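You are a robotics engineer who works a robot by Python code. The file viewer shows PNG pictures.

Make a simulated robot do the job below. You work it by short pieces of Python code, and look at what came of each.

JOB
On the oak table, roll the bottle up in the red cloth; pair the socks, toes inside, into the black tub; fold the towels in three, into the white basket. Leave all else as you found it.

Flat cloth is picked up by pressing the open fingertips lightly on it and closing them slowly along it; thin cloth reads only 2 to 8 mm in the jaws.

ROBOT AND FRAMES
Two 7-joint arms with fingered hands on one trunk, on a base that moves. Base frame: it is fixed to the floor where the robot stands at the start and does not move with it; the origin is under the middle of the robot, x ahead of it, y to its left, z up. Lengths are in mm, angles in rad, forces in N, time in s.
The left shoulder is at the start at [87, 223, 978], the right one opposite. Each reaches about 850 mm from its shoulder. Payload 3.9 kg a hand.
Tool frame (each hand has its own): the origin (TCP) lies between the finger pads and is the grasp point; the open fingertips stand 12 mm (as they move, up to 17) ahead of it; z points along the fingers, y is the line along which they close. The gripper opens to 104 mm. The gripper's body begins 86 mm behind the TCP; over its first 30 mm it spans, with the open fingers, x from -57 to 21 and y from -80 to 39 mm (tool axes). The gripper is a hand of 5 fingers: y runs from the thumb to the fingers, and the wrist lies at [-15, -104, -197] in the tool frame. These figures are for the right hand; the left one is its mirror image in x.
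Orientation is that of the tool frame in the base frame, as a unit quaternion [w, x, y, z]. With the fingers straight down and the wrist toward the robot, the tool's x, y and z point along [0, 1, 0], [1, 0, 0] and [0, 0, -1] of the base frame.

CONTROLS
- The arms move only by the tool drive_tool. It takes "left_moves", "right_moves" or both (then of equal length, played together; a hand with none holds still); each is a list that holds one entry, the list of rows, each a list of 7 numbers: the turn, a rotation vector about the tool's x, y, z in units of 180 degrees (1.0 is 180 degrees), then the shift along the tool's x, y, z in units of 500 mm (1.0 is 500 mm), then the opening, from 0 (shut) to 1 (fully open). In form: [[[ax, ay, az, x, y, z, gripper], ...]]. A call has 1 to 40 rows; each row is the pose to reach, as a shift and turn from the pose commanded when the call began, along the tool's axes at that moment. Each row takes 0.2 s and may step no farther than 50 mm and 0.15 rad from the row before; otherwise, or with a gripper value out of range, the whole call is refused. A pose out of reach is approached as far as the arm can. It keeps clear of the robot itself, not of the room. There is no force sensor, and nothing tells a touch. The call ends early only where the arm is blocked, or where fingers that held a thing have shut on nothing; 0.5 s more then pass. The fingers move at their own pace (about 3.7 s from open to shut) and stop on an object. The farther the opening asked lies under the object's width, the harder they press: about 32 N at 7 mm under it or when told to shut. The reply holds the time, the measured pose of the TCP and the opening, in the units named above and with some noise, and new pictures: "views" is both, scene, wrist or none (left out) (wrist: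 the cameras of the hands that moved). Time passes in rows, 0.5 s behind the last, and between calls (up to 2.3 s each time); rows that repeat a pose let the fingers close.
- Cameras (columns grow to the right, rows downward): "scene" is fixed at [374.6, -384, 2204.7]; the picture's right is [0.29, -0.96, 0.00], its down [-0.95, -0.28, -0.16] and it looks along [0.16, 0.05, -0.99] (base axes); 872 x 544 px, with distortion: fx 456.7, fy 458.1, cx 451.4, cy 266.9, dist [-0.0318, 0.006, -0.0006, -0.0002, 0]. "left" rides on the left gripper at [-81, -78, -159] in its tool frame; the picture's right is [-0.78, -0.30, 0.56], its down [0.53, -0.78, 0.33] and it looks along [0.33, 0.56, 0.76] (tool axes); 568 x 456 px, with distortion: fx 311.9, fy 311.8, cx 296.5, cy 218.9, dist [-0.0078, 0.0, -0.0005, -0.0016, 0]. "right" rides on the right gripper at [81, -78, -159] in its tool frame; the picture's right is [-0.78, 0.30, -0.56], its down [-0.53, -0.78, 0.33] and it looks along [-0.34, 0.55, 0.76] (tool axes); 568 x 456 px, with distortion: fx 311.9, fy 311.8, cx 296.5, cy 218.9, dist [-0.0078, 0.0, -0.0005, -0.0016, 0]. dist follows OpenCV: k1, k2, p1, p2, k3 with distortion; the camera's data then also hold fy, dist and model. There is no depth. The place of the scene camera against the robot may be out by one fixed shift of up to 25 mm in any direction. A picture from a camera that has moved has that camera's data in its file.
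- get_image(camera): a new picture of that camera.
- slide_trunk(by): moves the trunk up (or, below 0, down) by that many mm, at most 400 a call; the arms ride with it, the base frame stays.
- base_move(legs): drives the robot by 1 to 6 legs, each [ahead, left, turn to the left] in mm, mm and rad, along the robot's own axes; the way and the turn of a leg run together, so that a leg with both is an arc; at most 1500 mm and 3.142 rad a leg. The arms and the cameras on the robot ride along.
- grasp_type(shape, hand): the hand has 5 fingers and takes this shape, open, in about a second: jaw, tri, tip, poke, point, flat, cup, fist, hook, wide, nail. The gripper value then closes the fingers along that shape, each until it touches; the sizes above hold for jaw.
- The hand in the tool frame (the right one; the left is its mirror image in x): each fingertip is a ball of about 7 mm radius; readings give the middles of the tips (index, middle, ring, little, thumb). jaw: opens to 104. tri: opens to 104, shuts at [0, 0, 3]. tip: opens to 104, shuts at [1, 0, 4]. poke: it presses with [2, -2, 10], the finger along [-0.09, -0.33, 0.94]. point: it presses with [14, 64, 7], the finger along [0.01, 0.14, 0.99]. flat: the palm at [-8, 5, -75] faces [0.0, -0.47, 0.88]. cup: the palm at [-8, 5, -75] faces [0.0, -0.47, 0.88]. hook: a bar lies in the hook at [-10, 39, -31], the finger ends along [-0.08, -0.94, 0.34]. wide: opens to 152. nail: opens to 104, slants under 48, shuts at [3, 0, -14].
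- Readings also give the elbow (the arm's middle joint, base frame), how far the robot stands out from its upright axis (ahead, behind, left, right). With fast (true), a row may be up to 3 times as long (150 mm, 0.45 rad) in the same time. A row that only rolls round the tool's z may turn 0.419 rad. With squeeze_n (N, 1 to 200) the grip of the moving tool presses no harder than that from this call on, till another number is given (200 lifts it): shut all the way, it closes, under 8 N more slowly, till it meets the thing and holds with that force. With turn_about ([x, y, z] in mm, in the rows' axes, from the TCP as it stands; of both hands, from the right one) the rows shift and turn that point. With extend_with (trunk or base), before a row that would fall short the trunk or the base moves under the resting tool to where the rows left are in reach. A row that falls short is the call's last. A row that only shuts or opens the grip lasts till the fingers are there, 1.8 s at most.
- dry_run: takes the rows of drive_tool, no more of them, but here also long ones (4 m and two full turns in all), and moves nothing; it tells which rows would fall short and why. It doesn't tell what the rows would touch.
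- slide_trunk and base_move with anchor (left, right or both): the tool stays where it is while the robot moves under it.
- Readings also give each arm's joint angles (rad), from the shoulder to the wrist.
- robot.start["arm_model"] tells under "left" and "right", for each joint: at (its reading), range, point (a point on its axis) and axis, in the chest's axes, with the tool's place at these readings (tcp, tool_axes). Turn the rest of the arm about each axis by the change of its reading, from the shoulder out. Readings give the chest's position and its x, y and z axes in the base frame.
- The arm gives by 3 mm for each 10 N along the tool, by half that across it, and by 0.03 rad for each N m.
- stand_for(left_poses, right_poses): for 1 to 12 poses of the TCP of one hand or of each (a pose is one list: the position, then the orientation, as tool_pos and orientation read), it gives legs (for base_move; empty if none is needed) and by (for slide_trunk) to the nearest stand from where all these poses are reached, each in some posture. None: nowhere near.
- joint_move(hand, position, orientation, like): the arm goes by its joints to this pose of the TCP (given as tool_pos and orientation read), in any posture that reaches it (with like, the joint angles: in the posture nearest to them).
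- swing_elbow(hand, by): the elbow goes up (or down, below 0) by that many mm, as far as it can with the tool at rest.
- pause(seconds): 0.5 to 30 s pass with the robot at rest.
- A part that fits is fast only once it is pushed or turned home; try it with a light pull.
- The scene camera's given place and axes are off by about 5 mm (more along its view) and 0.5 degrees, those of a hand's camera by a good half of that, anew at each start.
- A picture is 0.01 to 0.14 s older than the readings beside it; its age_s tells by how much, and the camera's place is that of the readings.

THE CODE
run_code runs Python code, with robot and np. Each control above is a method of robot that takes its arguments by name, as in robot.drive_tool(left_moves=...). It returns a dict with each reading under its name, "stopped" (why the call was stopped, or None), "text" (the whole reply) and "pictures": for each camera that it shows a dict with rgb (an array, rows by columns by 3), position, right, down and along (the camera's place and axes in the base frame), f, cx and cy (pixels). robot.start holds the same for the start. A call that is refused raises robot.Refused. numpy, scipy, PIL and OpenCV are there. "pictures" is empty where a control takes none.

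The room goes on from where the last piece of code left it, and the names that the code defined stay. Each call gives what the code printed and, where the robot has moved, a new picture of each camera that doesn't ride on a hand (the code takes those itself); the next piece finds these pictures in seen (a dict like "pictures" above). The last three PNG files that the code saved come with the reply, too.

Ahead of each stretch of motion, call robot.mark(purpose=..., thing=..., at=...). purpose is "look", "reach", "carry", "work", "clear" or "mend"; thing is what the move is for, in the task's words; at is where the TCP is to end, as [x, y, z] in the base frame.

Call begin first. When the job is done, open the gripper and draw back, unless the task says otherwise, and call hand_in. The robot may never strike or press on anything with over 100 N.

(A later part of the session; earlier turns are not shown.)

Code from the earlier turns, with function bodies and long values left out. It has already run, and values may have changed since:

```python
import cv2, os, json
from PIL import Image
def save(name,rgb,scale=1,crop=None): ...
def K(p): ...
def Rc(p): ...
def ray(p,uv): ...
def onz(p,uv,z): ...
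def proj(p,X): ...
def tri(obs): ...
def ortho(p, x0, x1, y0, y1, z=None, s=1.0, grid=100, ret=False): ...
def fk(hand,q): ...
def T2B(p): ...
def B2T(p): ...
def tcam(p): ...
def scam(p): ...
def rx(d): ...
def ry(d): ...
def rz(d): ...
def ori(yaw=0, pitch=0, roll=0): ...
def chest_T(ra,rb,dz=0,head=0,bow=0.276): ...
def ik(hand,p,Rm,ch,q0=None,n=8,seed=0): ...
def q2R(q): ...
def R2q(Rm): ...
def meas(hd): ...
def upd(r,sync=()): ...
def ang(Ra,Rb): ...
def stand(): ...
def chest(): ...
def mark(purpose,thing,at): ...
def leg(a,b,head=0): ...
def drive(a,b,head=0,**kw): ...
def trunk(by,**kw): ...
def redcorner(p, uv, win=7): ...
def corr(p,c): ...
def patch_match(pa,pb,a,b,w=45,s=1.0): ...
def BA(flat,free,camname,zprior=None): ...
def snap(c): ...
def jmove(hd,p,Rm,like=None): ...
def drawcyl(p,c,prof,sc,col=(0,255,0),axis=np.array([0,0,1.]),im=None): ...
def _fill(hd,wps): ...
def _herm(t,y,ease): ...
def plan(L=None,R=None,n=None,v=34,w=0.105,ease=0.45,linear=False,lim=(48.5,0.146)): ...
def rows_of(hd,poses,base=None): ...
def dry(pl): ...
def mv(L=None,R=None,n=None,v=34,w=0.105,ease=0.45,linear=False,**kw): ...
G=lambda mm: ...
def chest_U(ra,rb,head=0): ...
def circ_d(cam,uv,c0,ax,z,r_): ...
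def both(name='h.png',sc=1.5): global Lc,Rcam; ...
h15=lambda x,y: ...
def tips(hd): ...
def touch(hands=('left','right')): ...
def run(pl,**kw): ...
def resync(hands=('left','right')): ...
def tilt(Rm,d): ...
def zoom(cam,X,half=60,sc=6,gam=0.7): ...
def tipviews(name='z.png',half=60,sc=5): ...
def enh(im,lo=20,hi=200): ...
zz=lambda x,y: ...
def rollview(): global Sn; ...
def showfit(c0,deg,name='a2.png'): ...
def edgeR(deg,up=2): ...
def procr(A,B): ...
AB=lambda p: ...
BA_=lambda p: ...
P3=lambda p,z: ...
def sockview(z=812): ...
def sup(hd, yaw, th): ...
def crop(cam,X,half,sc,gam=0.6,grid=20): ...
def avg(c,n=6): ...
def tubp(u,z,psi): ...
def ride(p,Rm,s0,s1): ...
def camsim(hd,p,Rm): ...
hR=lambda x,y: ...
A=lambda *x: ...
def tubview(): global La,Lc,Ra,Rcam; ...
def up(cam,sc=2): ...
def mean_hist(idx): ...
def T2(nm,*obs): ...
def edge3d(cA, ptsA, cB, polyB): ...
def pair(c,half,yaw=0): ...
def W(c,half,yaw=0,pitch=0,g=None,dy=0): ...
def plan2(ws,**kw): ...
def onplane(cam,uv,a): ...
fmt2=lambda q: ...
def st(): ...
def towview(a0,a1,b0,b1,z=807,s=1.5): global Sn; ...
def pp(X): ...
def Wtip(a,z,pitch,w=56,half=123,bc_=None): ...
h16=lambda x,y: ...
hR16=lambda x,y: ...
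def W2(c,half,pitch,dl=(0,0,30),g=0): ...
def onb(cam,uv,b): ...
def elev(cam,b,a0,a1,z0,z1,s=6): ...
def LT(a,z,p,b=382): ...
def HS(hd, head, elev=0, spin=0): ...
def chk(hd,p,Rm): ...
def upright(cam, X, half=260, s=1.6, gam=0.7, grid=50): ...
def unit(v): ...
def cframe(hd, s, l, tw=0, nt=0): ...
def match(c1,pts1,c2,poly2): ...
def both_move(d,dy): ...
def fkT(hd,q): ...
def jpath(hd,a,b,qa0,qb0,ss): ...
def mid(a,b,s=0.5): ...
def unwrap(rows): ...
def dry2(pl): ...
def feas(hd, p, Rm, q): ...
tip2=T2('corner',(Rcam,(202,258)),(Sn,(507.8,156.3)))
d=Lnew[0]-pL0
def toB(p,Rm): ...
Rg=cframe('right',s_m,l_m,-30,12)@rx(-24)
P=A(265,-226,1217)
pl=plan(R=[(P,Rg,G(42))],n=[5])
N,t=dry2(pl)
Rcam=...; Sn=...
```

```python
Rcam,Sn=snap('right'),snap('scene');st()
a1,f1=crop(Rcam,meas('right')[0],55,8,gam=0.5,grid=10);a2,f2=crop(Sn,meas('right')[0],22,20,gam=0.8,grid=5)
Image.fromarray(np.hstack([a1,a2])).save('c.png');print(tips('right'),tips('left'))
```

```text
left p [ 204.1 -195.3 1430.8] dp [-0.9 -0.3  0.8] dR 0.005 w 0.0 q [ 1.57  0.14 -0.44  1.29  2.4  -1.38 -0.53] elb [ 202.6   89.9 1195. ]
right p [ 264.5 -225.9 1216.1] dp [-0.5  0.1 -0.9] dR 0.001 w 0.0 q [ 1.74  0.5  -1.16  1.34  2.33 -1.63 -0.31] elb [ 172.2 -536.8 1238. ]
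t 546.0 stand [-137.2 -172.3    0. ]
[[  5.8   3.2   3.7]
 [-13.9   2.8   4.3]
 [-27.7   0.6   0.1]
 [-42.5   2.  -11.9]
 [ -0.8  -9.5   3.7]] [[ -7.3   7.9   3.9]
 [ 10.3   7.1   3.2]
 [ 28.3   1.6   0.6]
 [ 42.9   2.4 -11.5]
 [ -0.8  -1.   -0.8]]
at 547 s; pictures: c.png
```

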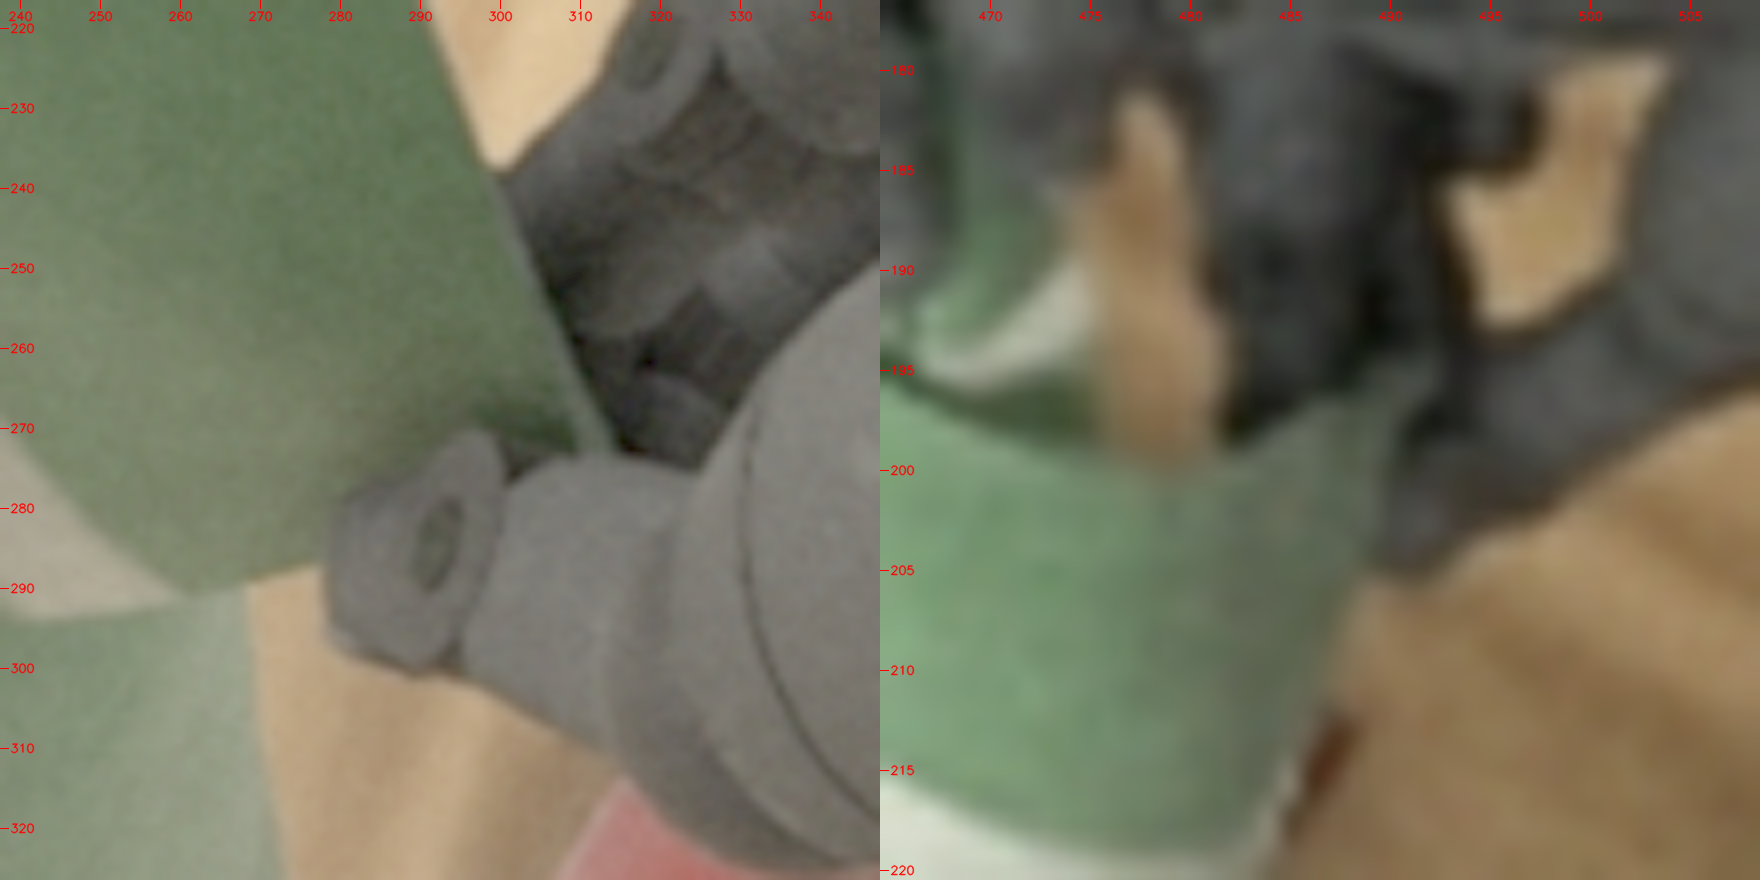

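```python
Rf=ori(0,30)
Lw=[(A(215,-152,1440),ori(-95,52),0),(A(245,-92,1455),ori(-55,42),0),(A(290,-48,1468),ori(-20,34),0),(A(310,-40,1470),Rf,0)]
Rw=[(A(265,-283,1260),mid(Rg,Rf,0.22),0),(A(275,-312,1350),mid(Rg,Rf,0.55),0),(A(298,-306,1440),mid(Rg,Rf,0.85),0),(A(310,-304,1470),Rf,0)]
pl=plan(L=Lw,R=Rw,n=[6,6,6,4])
print([round(np.linalg.norm(a[0]-b[0])) for a,b in zip(pl['left'],pl['right'])])
N,t=dry2(pl);print(N,t)
if 'every row' in t:
    mark('carry','green towel',Rw[-1][0]);run(pl);st();both('h.png',1.6)
```

```text
[222, 221, 221, 223, 226, 228, 230, 233, 236, 239, 243, 246, 247, 250, 252, 255, 258, 260, 261, 262, 263, 264]
22 every row is in reach
left p [ 308.9  -41.3 1470.3] dp [-1.1 -1.3  0.3] dR 0.006 w 0.0 q [ 2.34  0.53 -1.14  1.57  1.19 -1.75  0.92] elb [  85.9  200.  1391. ]
right p [ 309.2 -303.6 1469.6] dp [-0.8  0.4 -0.4] dR 0.002 w 0.0 q [ 2.5   0.58 -1.38  1.57  1.35 -1.61  0.97] elb [  53.9 -557.3 1414. ]
t 552.3 stand [-137.2 -172.3    0. ]
at 553 s; pictures: scene, h.png
```

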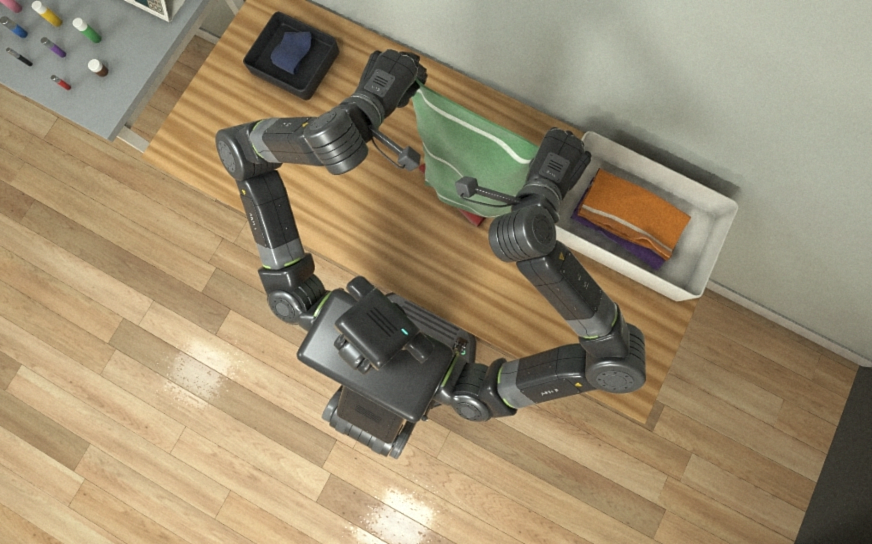

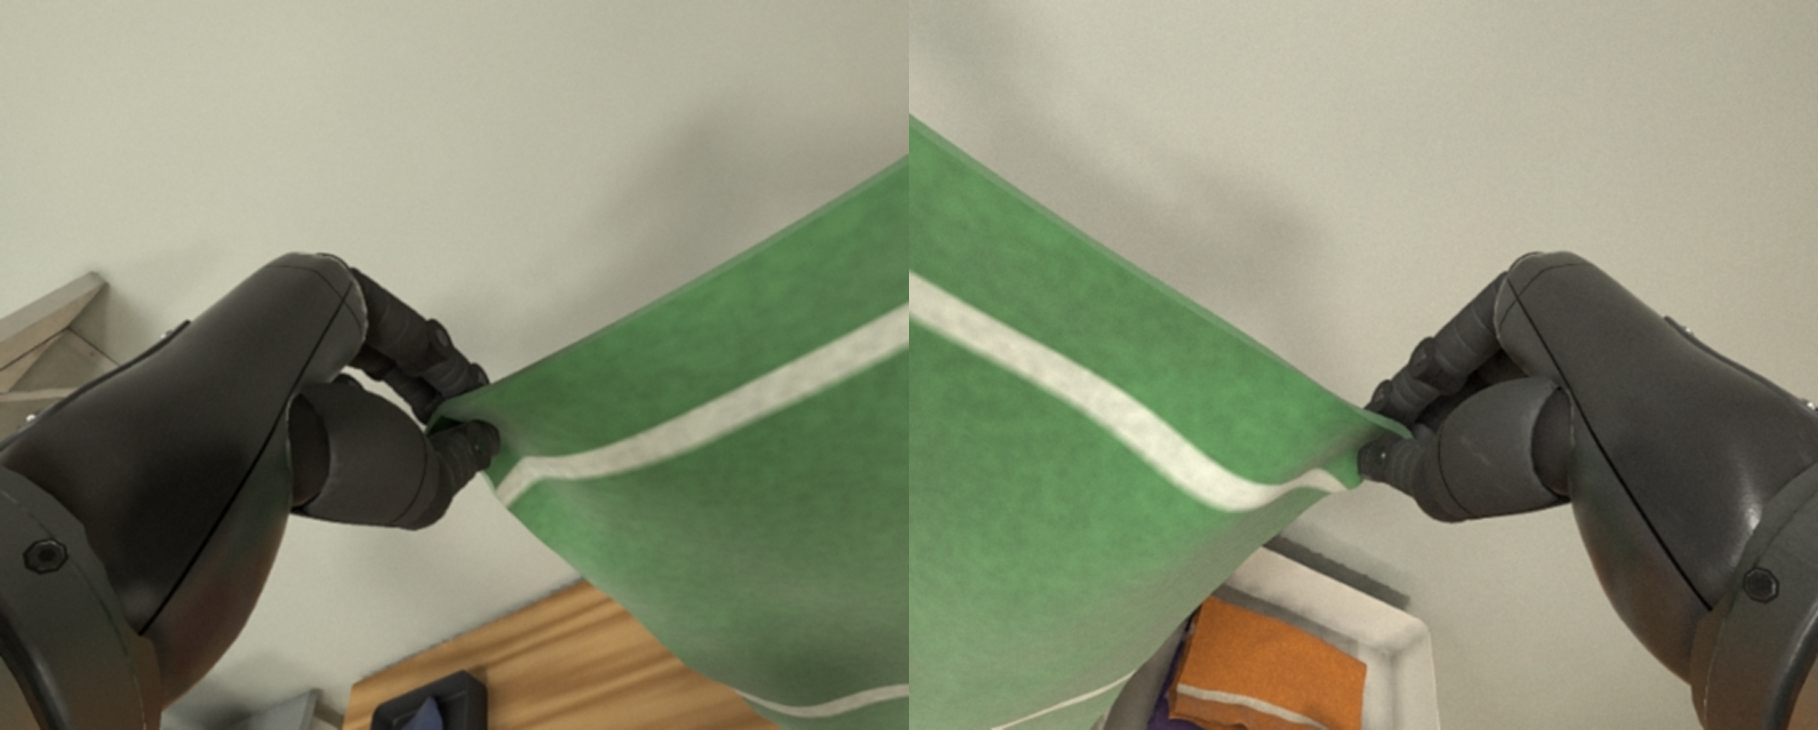

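```python
Lc,Rcam,Sn=snap('left'),snap('right'),snap('scene')
Image.fromarray(np.hstack([up(Lc,1.6),up(Rcam,1.6)])).save('h.png')
def topedge(cam,us):
    g=cam['rgb'].astype(int);m=(g[...,1]-g[...,0]>14)&(g[...,1]-g[...,2]>14);out=[]
    for u in us:
        v=np.argmax(m[:,u]);out.append((u,v+1.0))
    return out
eL=topedge(Lc,range(330,568,30));eR=topedge(Rcam,range(2,270,8))
print([np.round(onplane(Lc,p,300)) for p in eL]);print([np.round(onplane(Rcam,p,300)) for p in eR[::4]])
i3,_=crop(Sn,A(310,-170,1250),95,5,gam=0.75,grid=0);Image.fromarray(i3).save('c.png')
```

```text
[array([ 300.,  -76., 1490.]), array([ 300.,  -94., 1488.]), array([ 300., -111., 1487.]), array([ 300., -127., 1486.]), array([ 300., -142., 1485.]), array([ 300., -156., 1484.]), array([ 300., -170., 1483.]), array([ 300., -182., 1483.])]
[array([ 300., -139., 1485.]), array([ 300., -151., 1484.]), array([ 300., -165., 1483.]), array([ 300., -179., 1483.]), array([ 300., -194., 1483.]), array([ 300., -211., 1483.]), array([ 300., -228., 1482.]), array([ 300., -247., 1482.]), array([ 300., -269., 1481.])]
at 555 s; pictures: h.png, c.png
```

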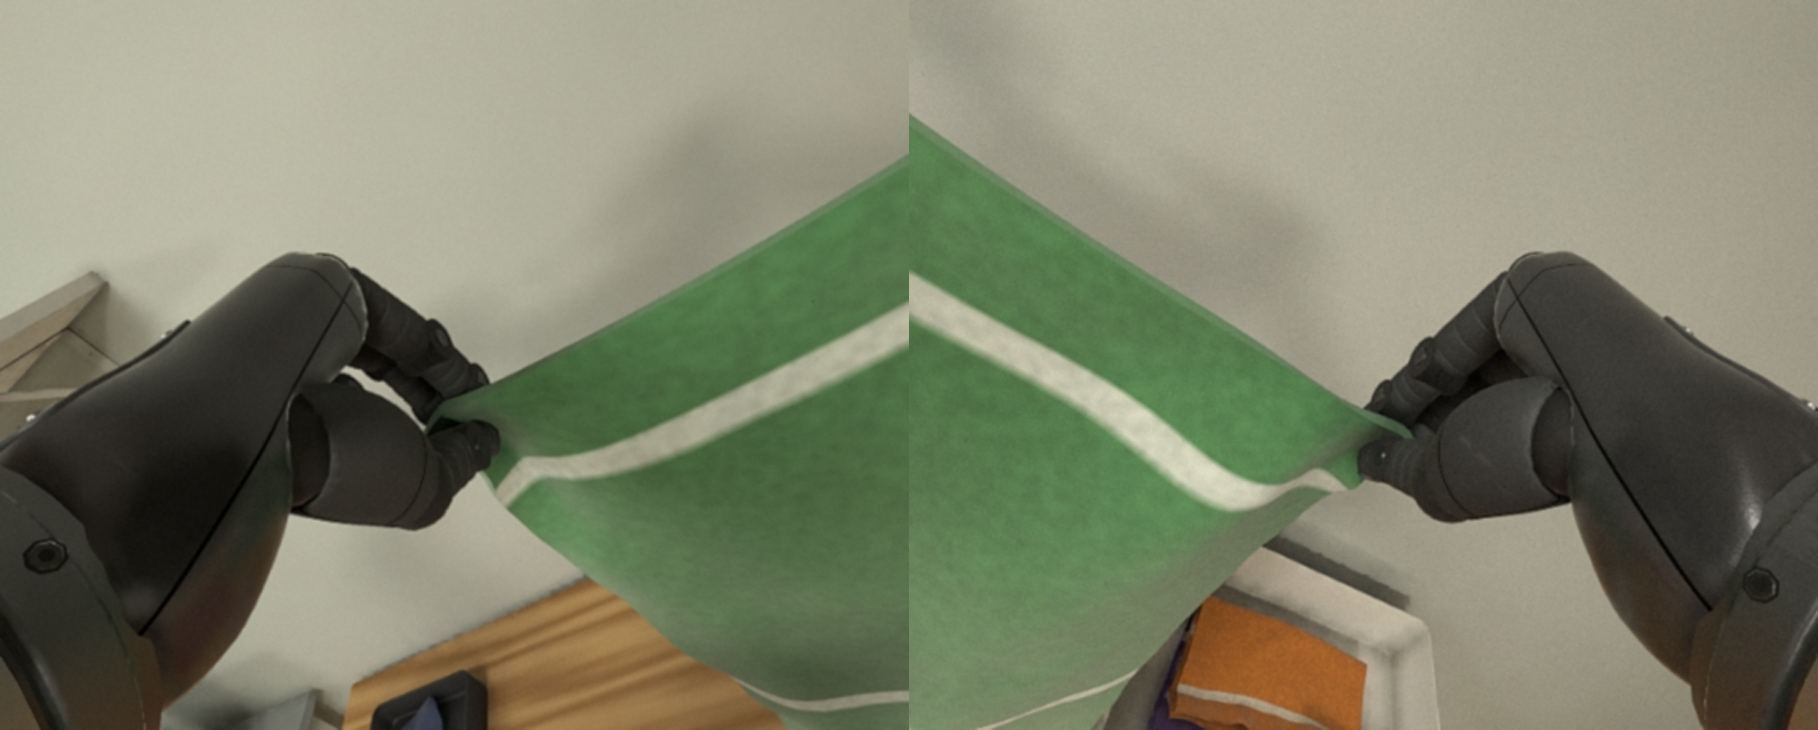

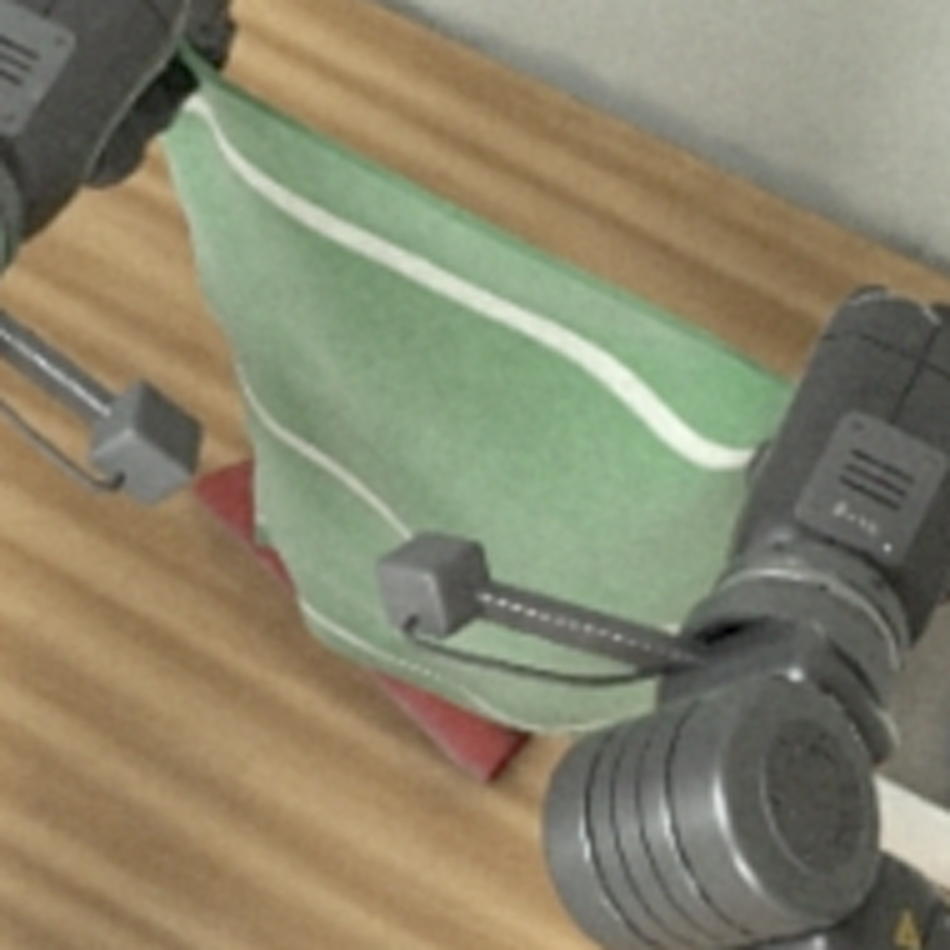

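```python
mark('carry','green towel',A(300,125,1470))
drive(-148,257);st();both('h.png',1.6)
for a,z,p in [(600,1350,46),(620,1345,46),(620,1345,55),(590,1420,46)]:
    l,r_=W((a,257,z),132,0,p,0)
    print((a,z,p),robot.dry_run(left_moves=[rows_of('left',[l])],right_moves=[rows_of('right',[r_])])['text'].split('\n')[0][:150])
```

```text
left p [ 301.9  379.5 1470.5] dp [0. 0. 0.] dR 0.000 w 0.0 q [ 2.34  0.53 -1.14  1.57  1.19 -1.75  0.92] elb [  81.1  626.7 1391. ]
right p [ 299.9  116.7 1468.7] dp [0. 0. 0.] dR 0.000 w 0.0 q [ 2.5   0.58 -1.38  1.57  1.35 -1.61  0.97] elb [  42. -131. 1414.]
t 557.7 stand [-148.8  254.6   -0. ]
(600, 1350, 46) every row is in reach
(620, 1345, 46) every row is in reach
(620, 1345, 55) every row is in reach
(590, 1420, 46) every row is in reach
at 559 s; pictures: scene, h.png
```

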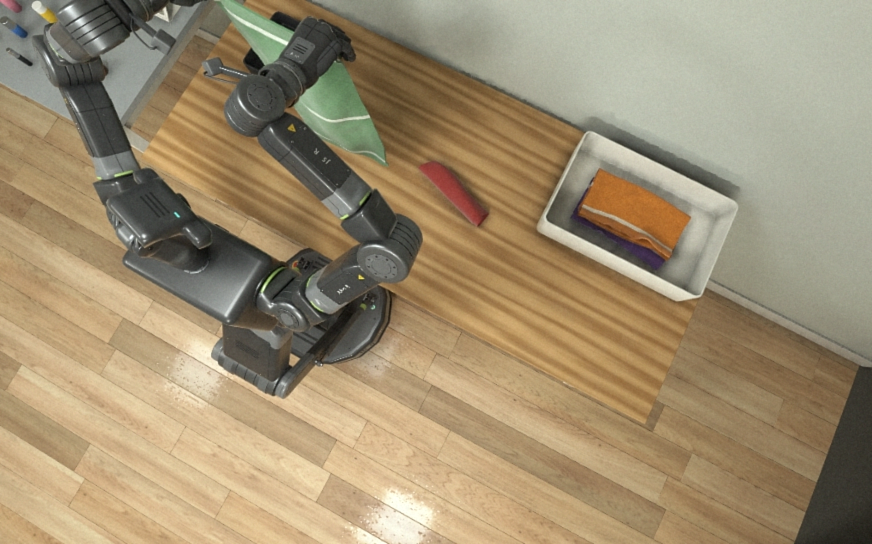

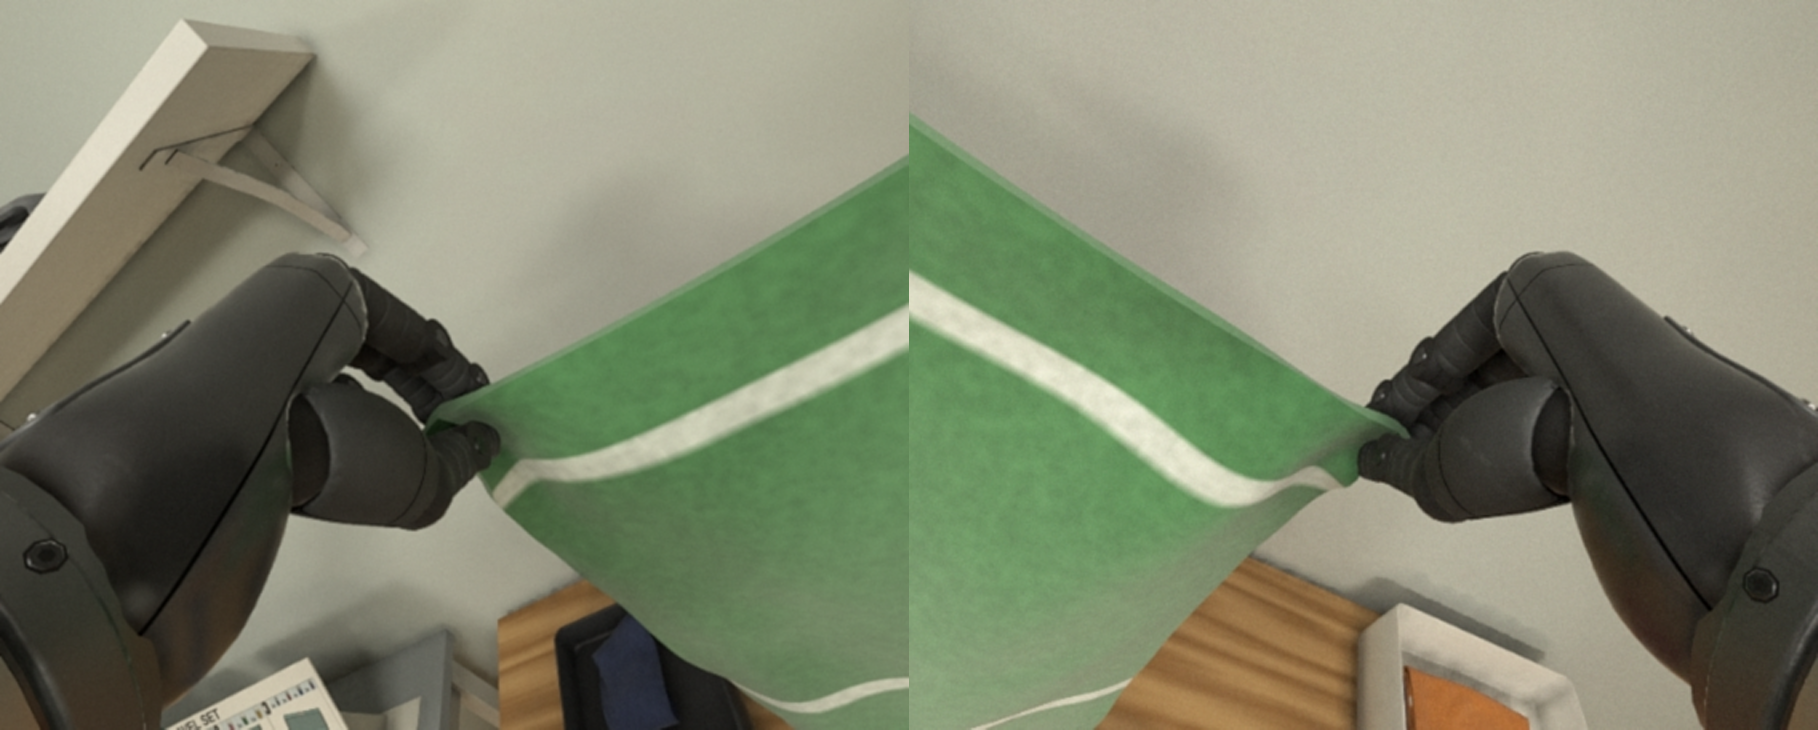

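```python
bc=257
pl1=plan2([W((598,bc,1378),132,0,46,0)],n=[13])
ws=[W((572,bc,1340),132,0,44,0),W((480,bc,1290),132,0,36,0),W((335,bc,1185),132,0,18,0),W((224,bc,1065),132,0,-2,0),W((180,bc,980),132,0,-20,0)]
pla=plan2([W((598,bc,1378),132,0,46,0)]+ws,n=[13,3,4,6,6,5]);N,t=dry2(pla);print(N,t)
if 'every row' in t:
    mark('work','green towel',ws[-1][1][0]);run(pla);st();towview(100,700,30,480,z=805,s=1.1)
```

```text
37 every row is in reach
left p [180.3 391.  979.7] dp [ 0.3  2.  -0.3] dR 0.003 w 0.0 q [ 1.54  0.83 -1.45  2.33  1.3  -1.63  1.48] elb [ 107.9  705.  1176. ]
right p [179.5 126.8 980.1] dp [-0.5  1.8  0.1] dR 0.005 w 0.0 q [ 1.8   0.79 -1.73  2.31  1.37 -1.45  1.54] elb [ 108.6 -186.5 1233. ]
t 568.7 stand [-148.8  254.8   -0. ]
at 570 s; pictures: scene, h.png, o.png
```

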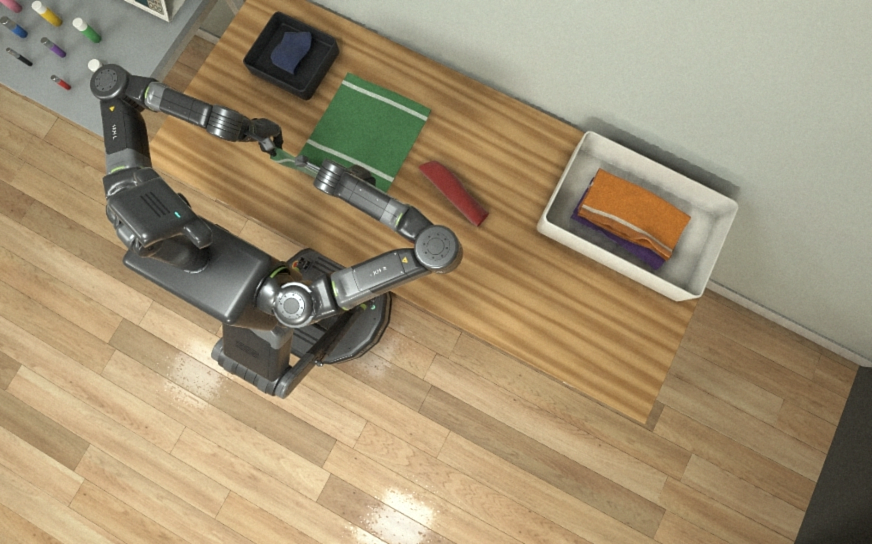

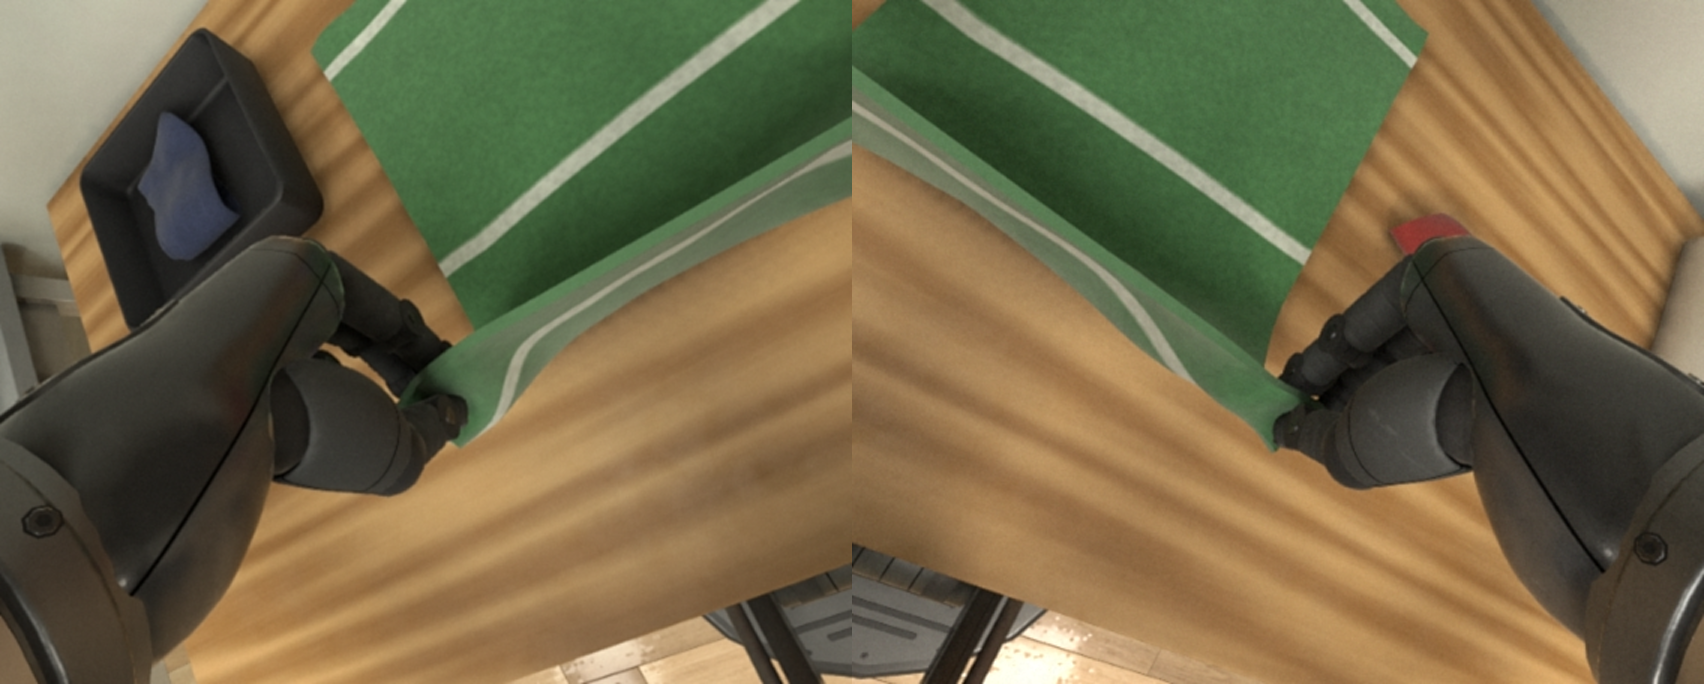

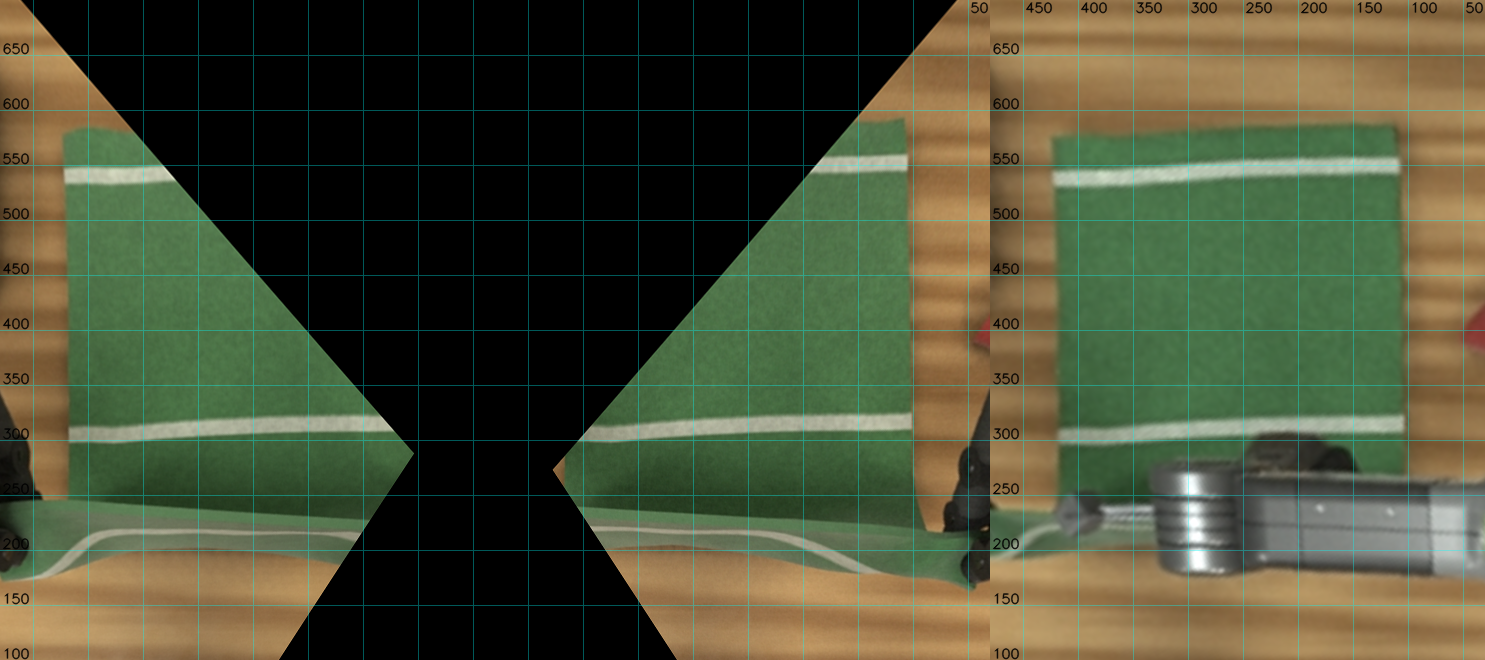

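```python
bc=259
ws=[W((196,258,955),132,1,-24,0),W((270,bc,916),132,2,-28,0),W((335,bc,864),132,3,-33,0),W((374,260,829),132,3,-36,0)]
pl=plan2(ws,v=[14,26,26,16]);N,t=dry2(pl);print(N,t)
if 'every row' in t:
    mark('work','green towel',ws[-1][1][0]);run(pl);st();towview(150,650,30,480,z=809,s=1.2)
```

```text
15 every row is in reach
left p [368.1 393.8 829.2] dp [1.  2.  0.2] dR 0.004 w 0.0 q [ 1.32  0.45 -1.52  1.18  1.35 -1.39  0.81] elb [ 164.6  599.8 1105. ]
right p [380.3 130.3 829.3] dp [-0.7  2.1  0.3] dR 0.002 w 0.0 q [ 1.44  0.34 -1.75  1.06  1.54 -1.28  0.68] elb [ 178.4  -61.3 1134. ]
t 573.8 stand [-148.8  254.8   -0. ]
at 574 s; pictures: scene, h.png, o.png
```

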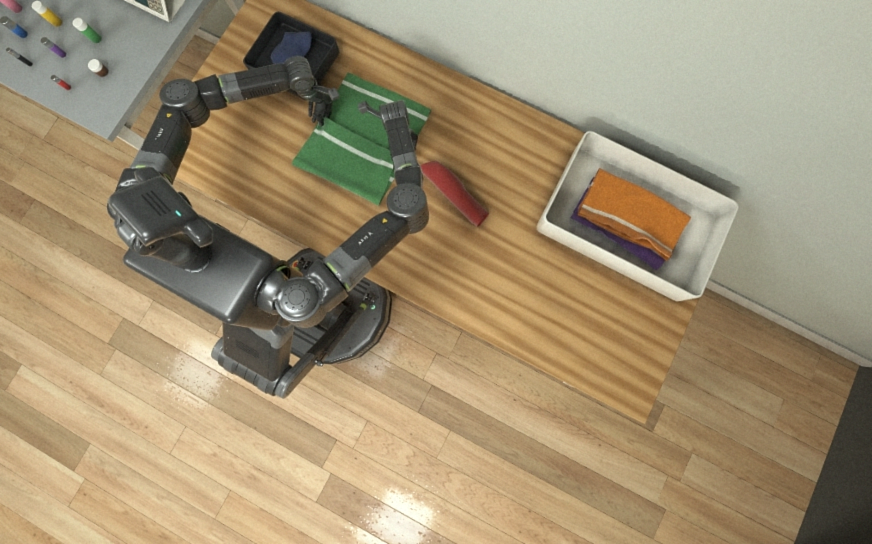

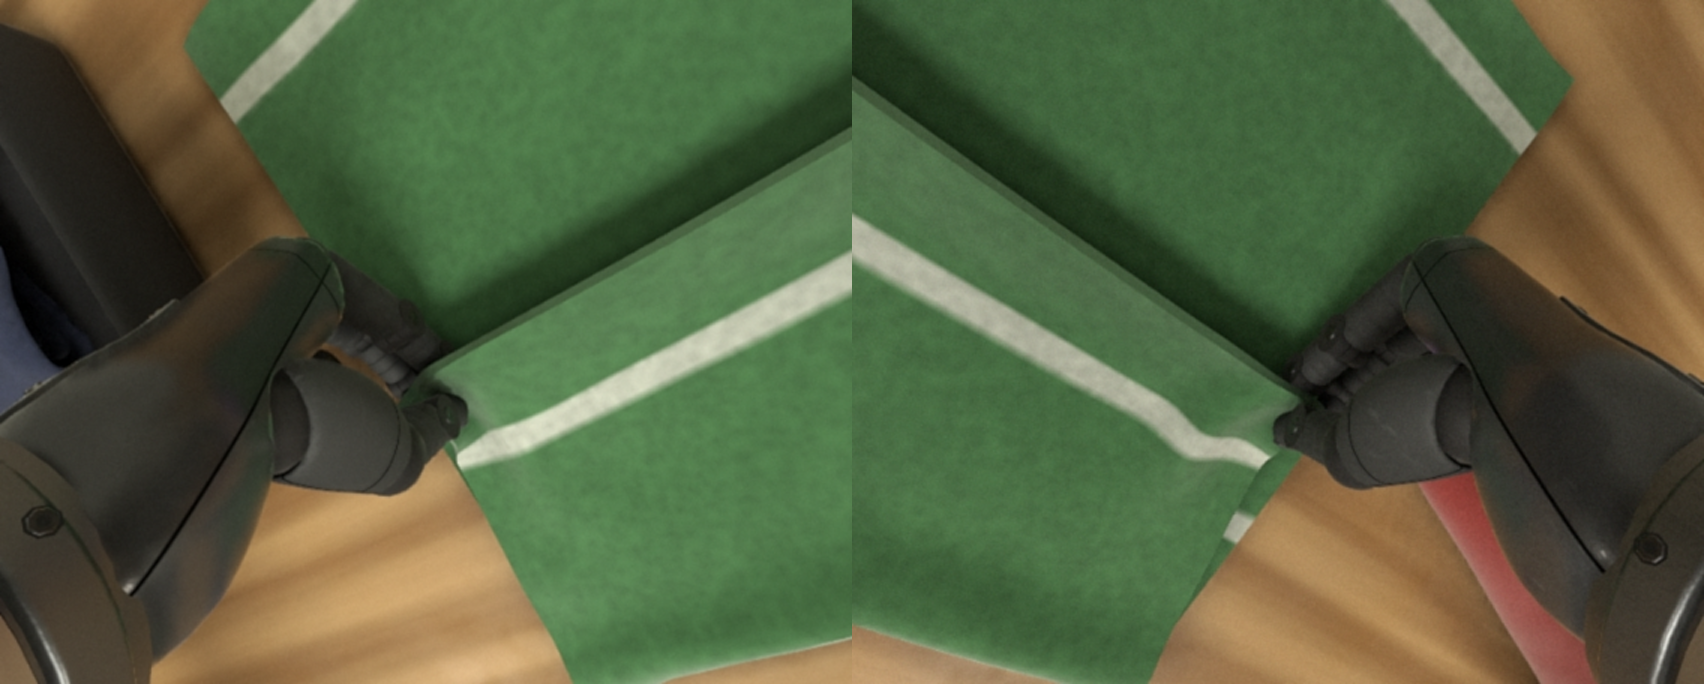

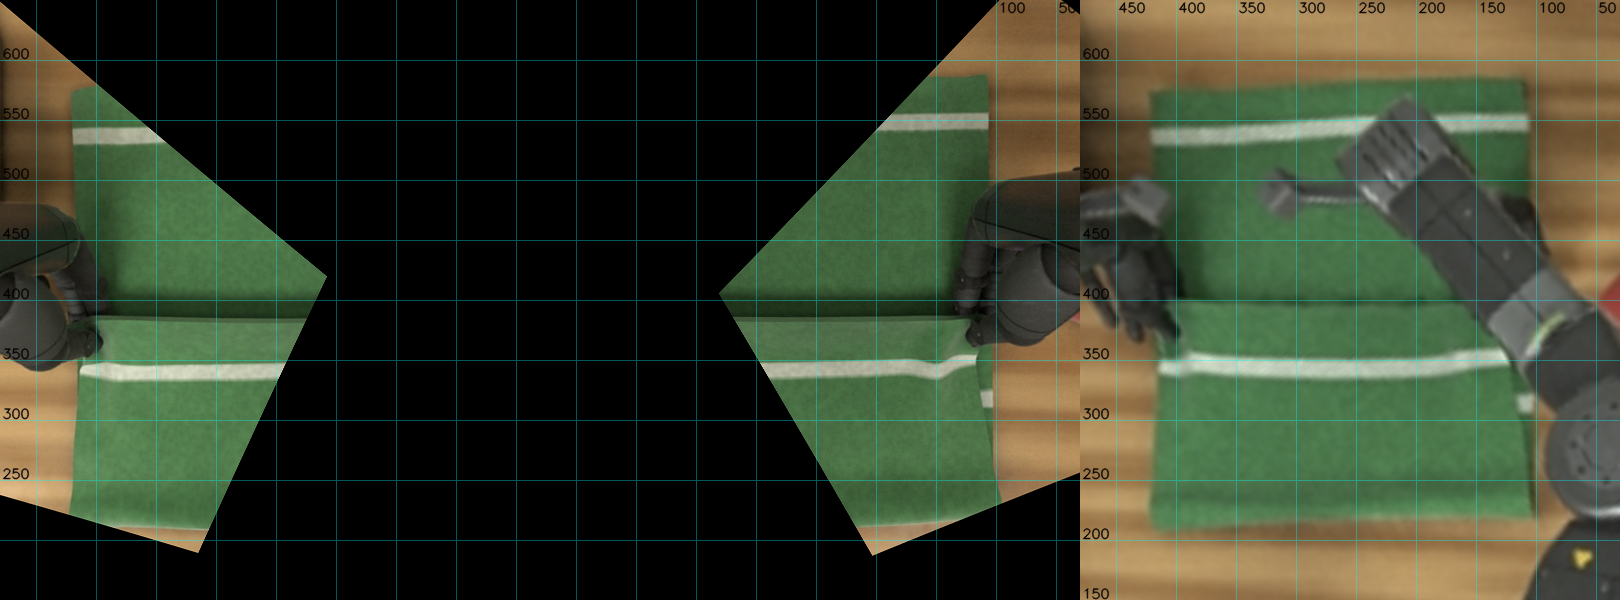

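```python
ws=[W((377,258,830),133,3,-36,G(20)),W((398,258,833),134,3,-35,G(26)),W((428,259,842),134,3,-30,G(32)),W((490,261,868),131,2,-14,G(40)),W((540,263,850),128,2,0,G(41))]
pl=plan2(ws,n=[4,2,2,3,3]);N,t=dry2(pl);print(N,t)
if 'every row' in t:
    mark('reach','green towel far corners',ws[-1][1][0]);run(pl);st();towview(150,650,30,480,z=805,s=1.2)
```

```text
14 every row is in reach
left p [536.6 392.1 849.8] dp [ 1.   1.2 -0.2] dR 0.003 w 40.6 q [ 1.36  0.33 -1.57  0.94  0.93 -0.9   0.89] elb [ 178.8  562.8 1112. ]
right p [544.3 136.3 849.9] dp [-0.1  1.2 -0.1] dR 0.003 w 40.6 q [ 1.46  0.24 -1.82  0.84  1.18 -0.76  0.83] elb [ 187.4  -28.  1138. ]
t 578.4 stand [-148.8  254.8   -0. ]
at 578 s; pictures: scene, h.png, o.png
```

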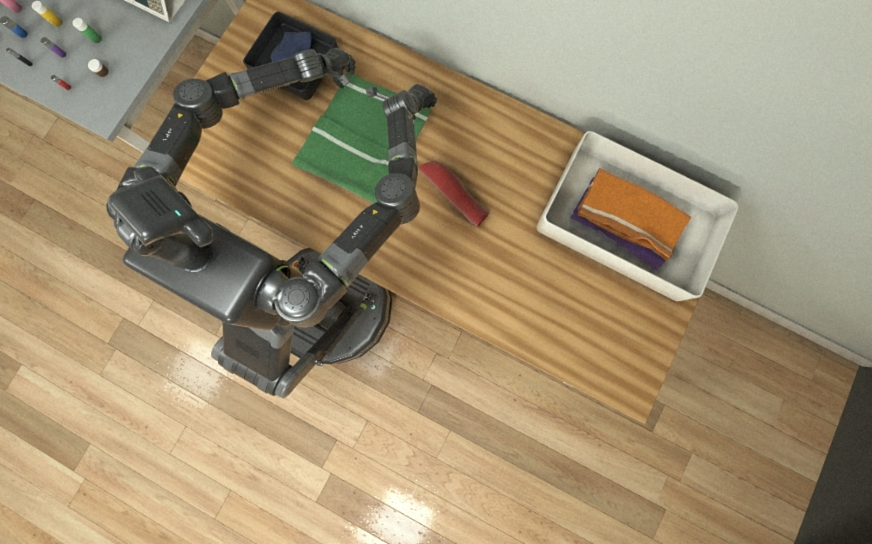

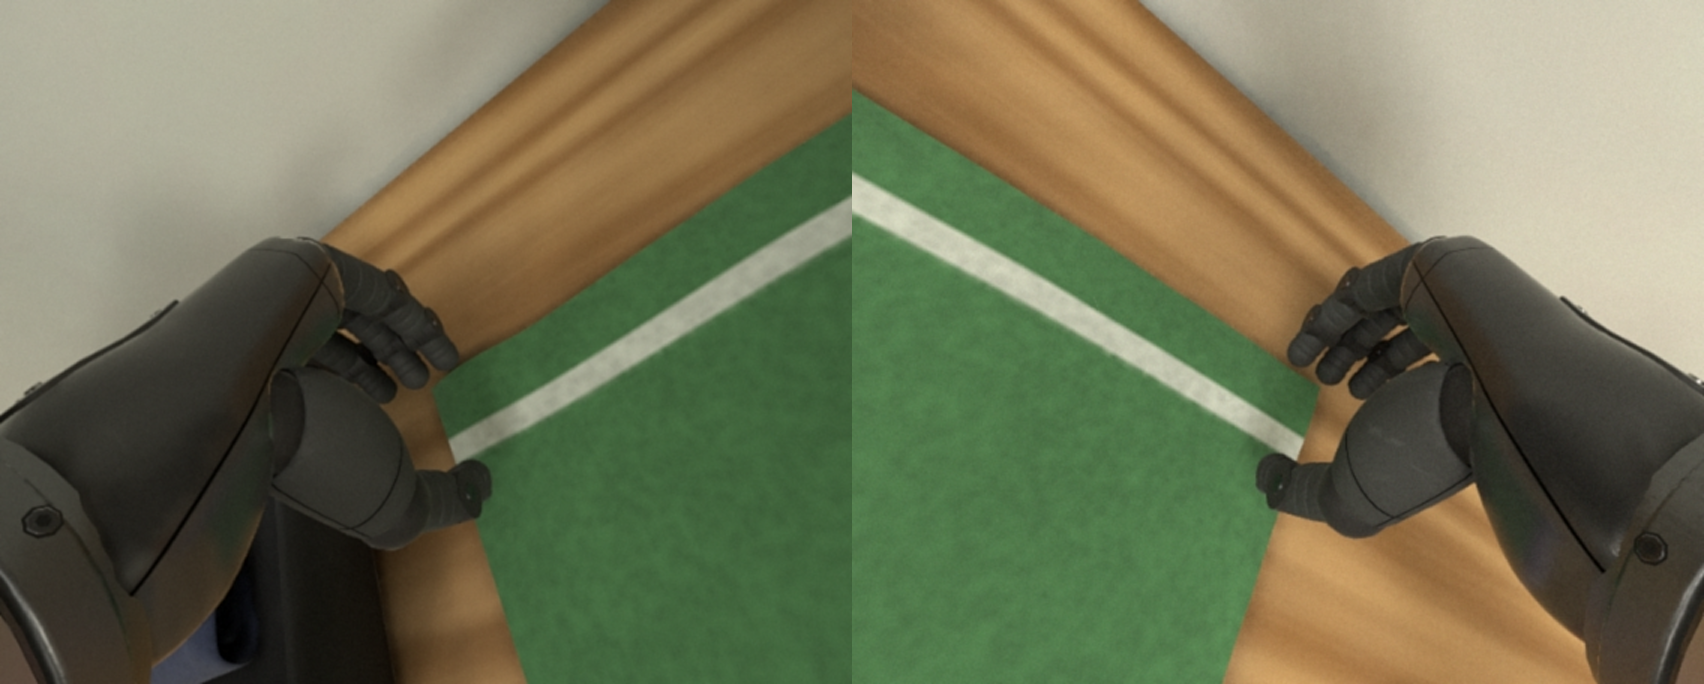

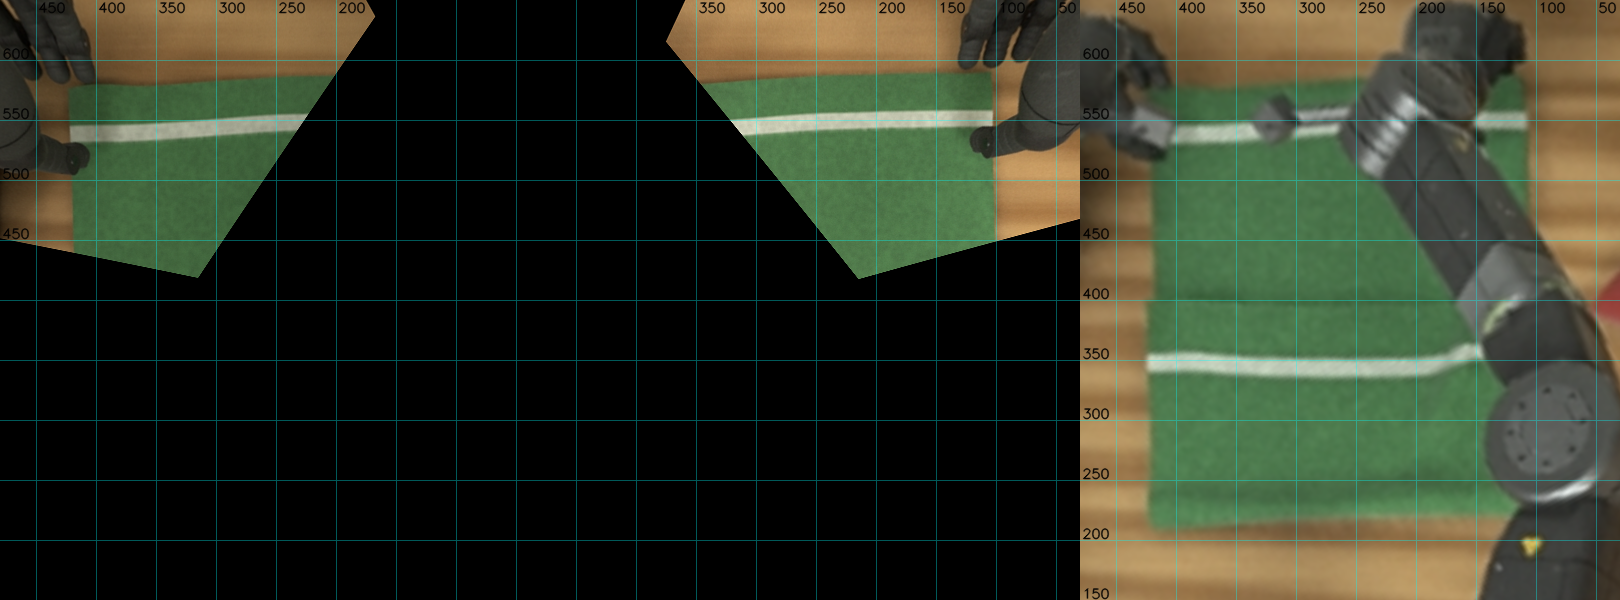

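```python
pL,pR=A(546.5,392,811.5),A(556.5,132,811.5);Ro=ori(2,1.8)
pl=plan(L=[(pL+A(-0.5,0,14),Ro,G(41)),(pL,Ro,G(41))],R=[(pR+A(-0.5,0,14),Ro,G(41)),(pR,Ro,G(41))],n=[2,2]);N,t=dry2(pl);print(N,t)
if 'every row' in t:
    run(pl);st();both('g.png')
    mark('work','green towel',pR)
    mv(L=[(pL,None,G(3)),(None,None,0)],R=[(pR,None,G(3)),(None,None,0)],n=[11,1],linear=True);st();towview(150,650,30,480,z=807,s=1.2)
```

```text
4 every row is in reach
left p [547.5 393.5 814.8] dp [1.  1.5 3.3] dR 0.002 w 41.1 q [ 1.29  0.26 -1.57  0.79  0.9  -0.79  0.86] elb [ 177.6  542.2 1091. ]
right p [556.4 133.1 814.3] dp [-0.1  1.1  2.8] dR 0.003 w 41.8 q [ 1.37  0.17 -1.8   0.66  1.17 -0.66  0.76] elb [ 184.8   -4.1 1110. ]
t 579.6 stand [-148.8  254.8   -0. ]
left p [547.2 392.3 813.8] dp [0.7 0.3 2.3] dR 0.004 w 4.8 q [ 1.29  0.26 -1.57  0.8   0.89 -0.79  0.87] elb [ 177.4  543.2 1090. ]
right p [555.6 133.  813.4] dp [-0.9  1.   1.9] dR 0.005 w 6.1 q [ 1.37  0.17 -1.81  0.67  1.16 -0.66  0.77] elb [ 185.    -5.1 1110. ]
t 584.5 stand [-148.8  254.8   -0. ]
at 585 s; pictures: scene, g.png, h.png, o.png
```

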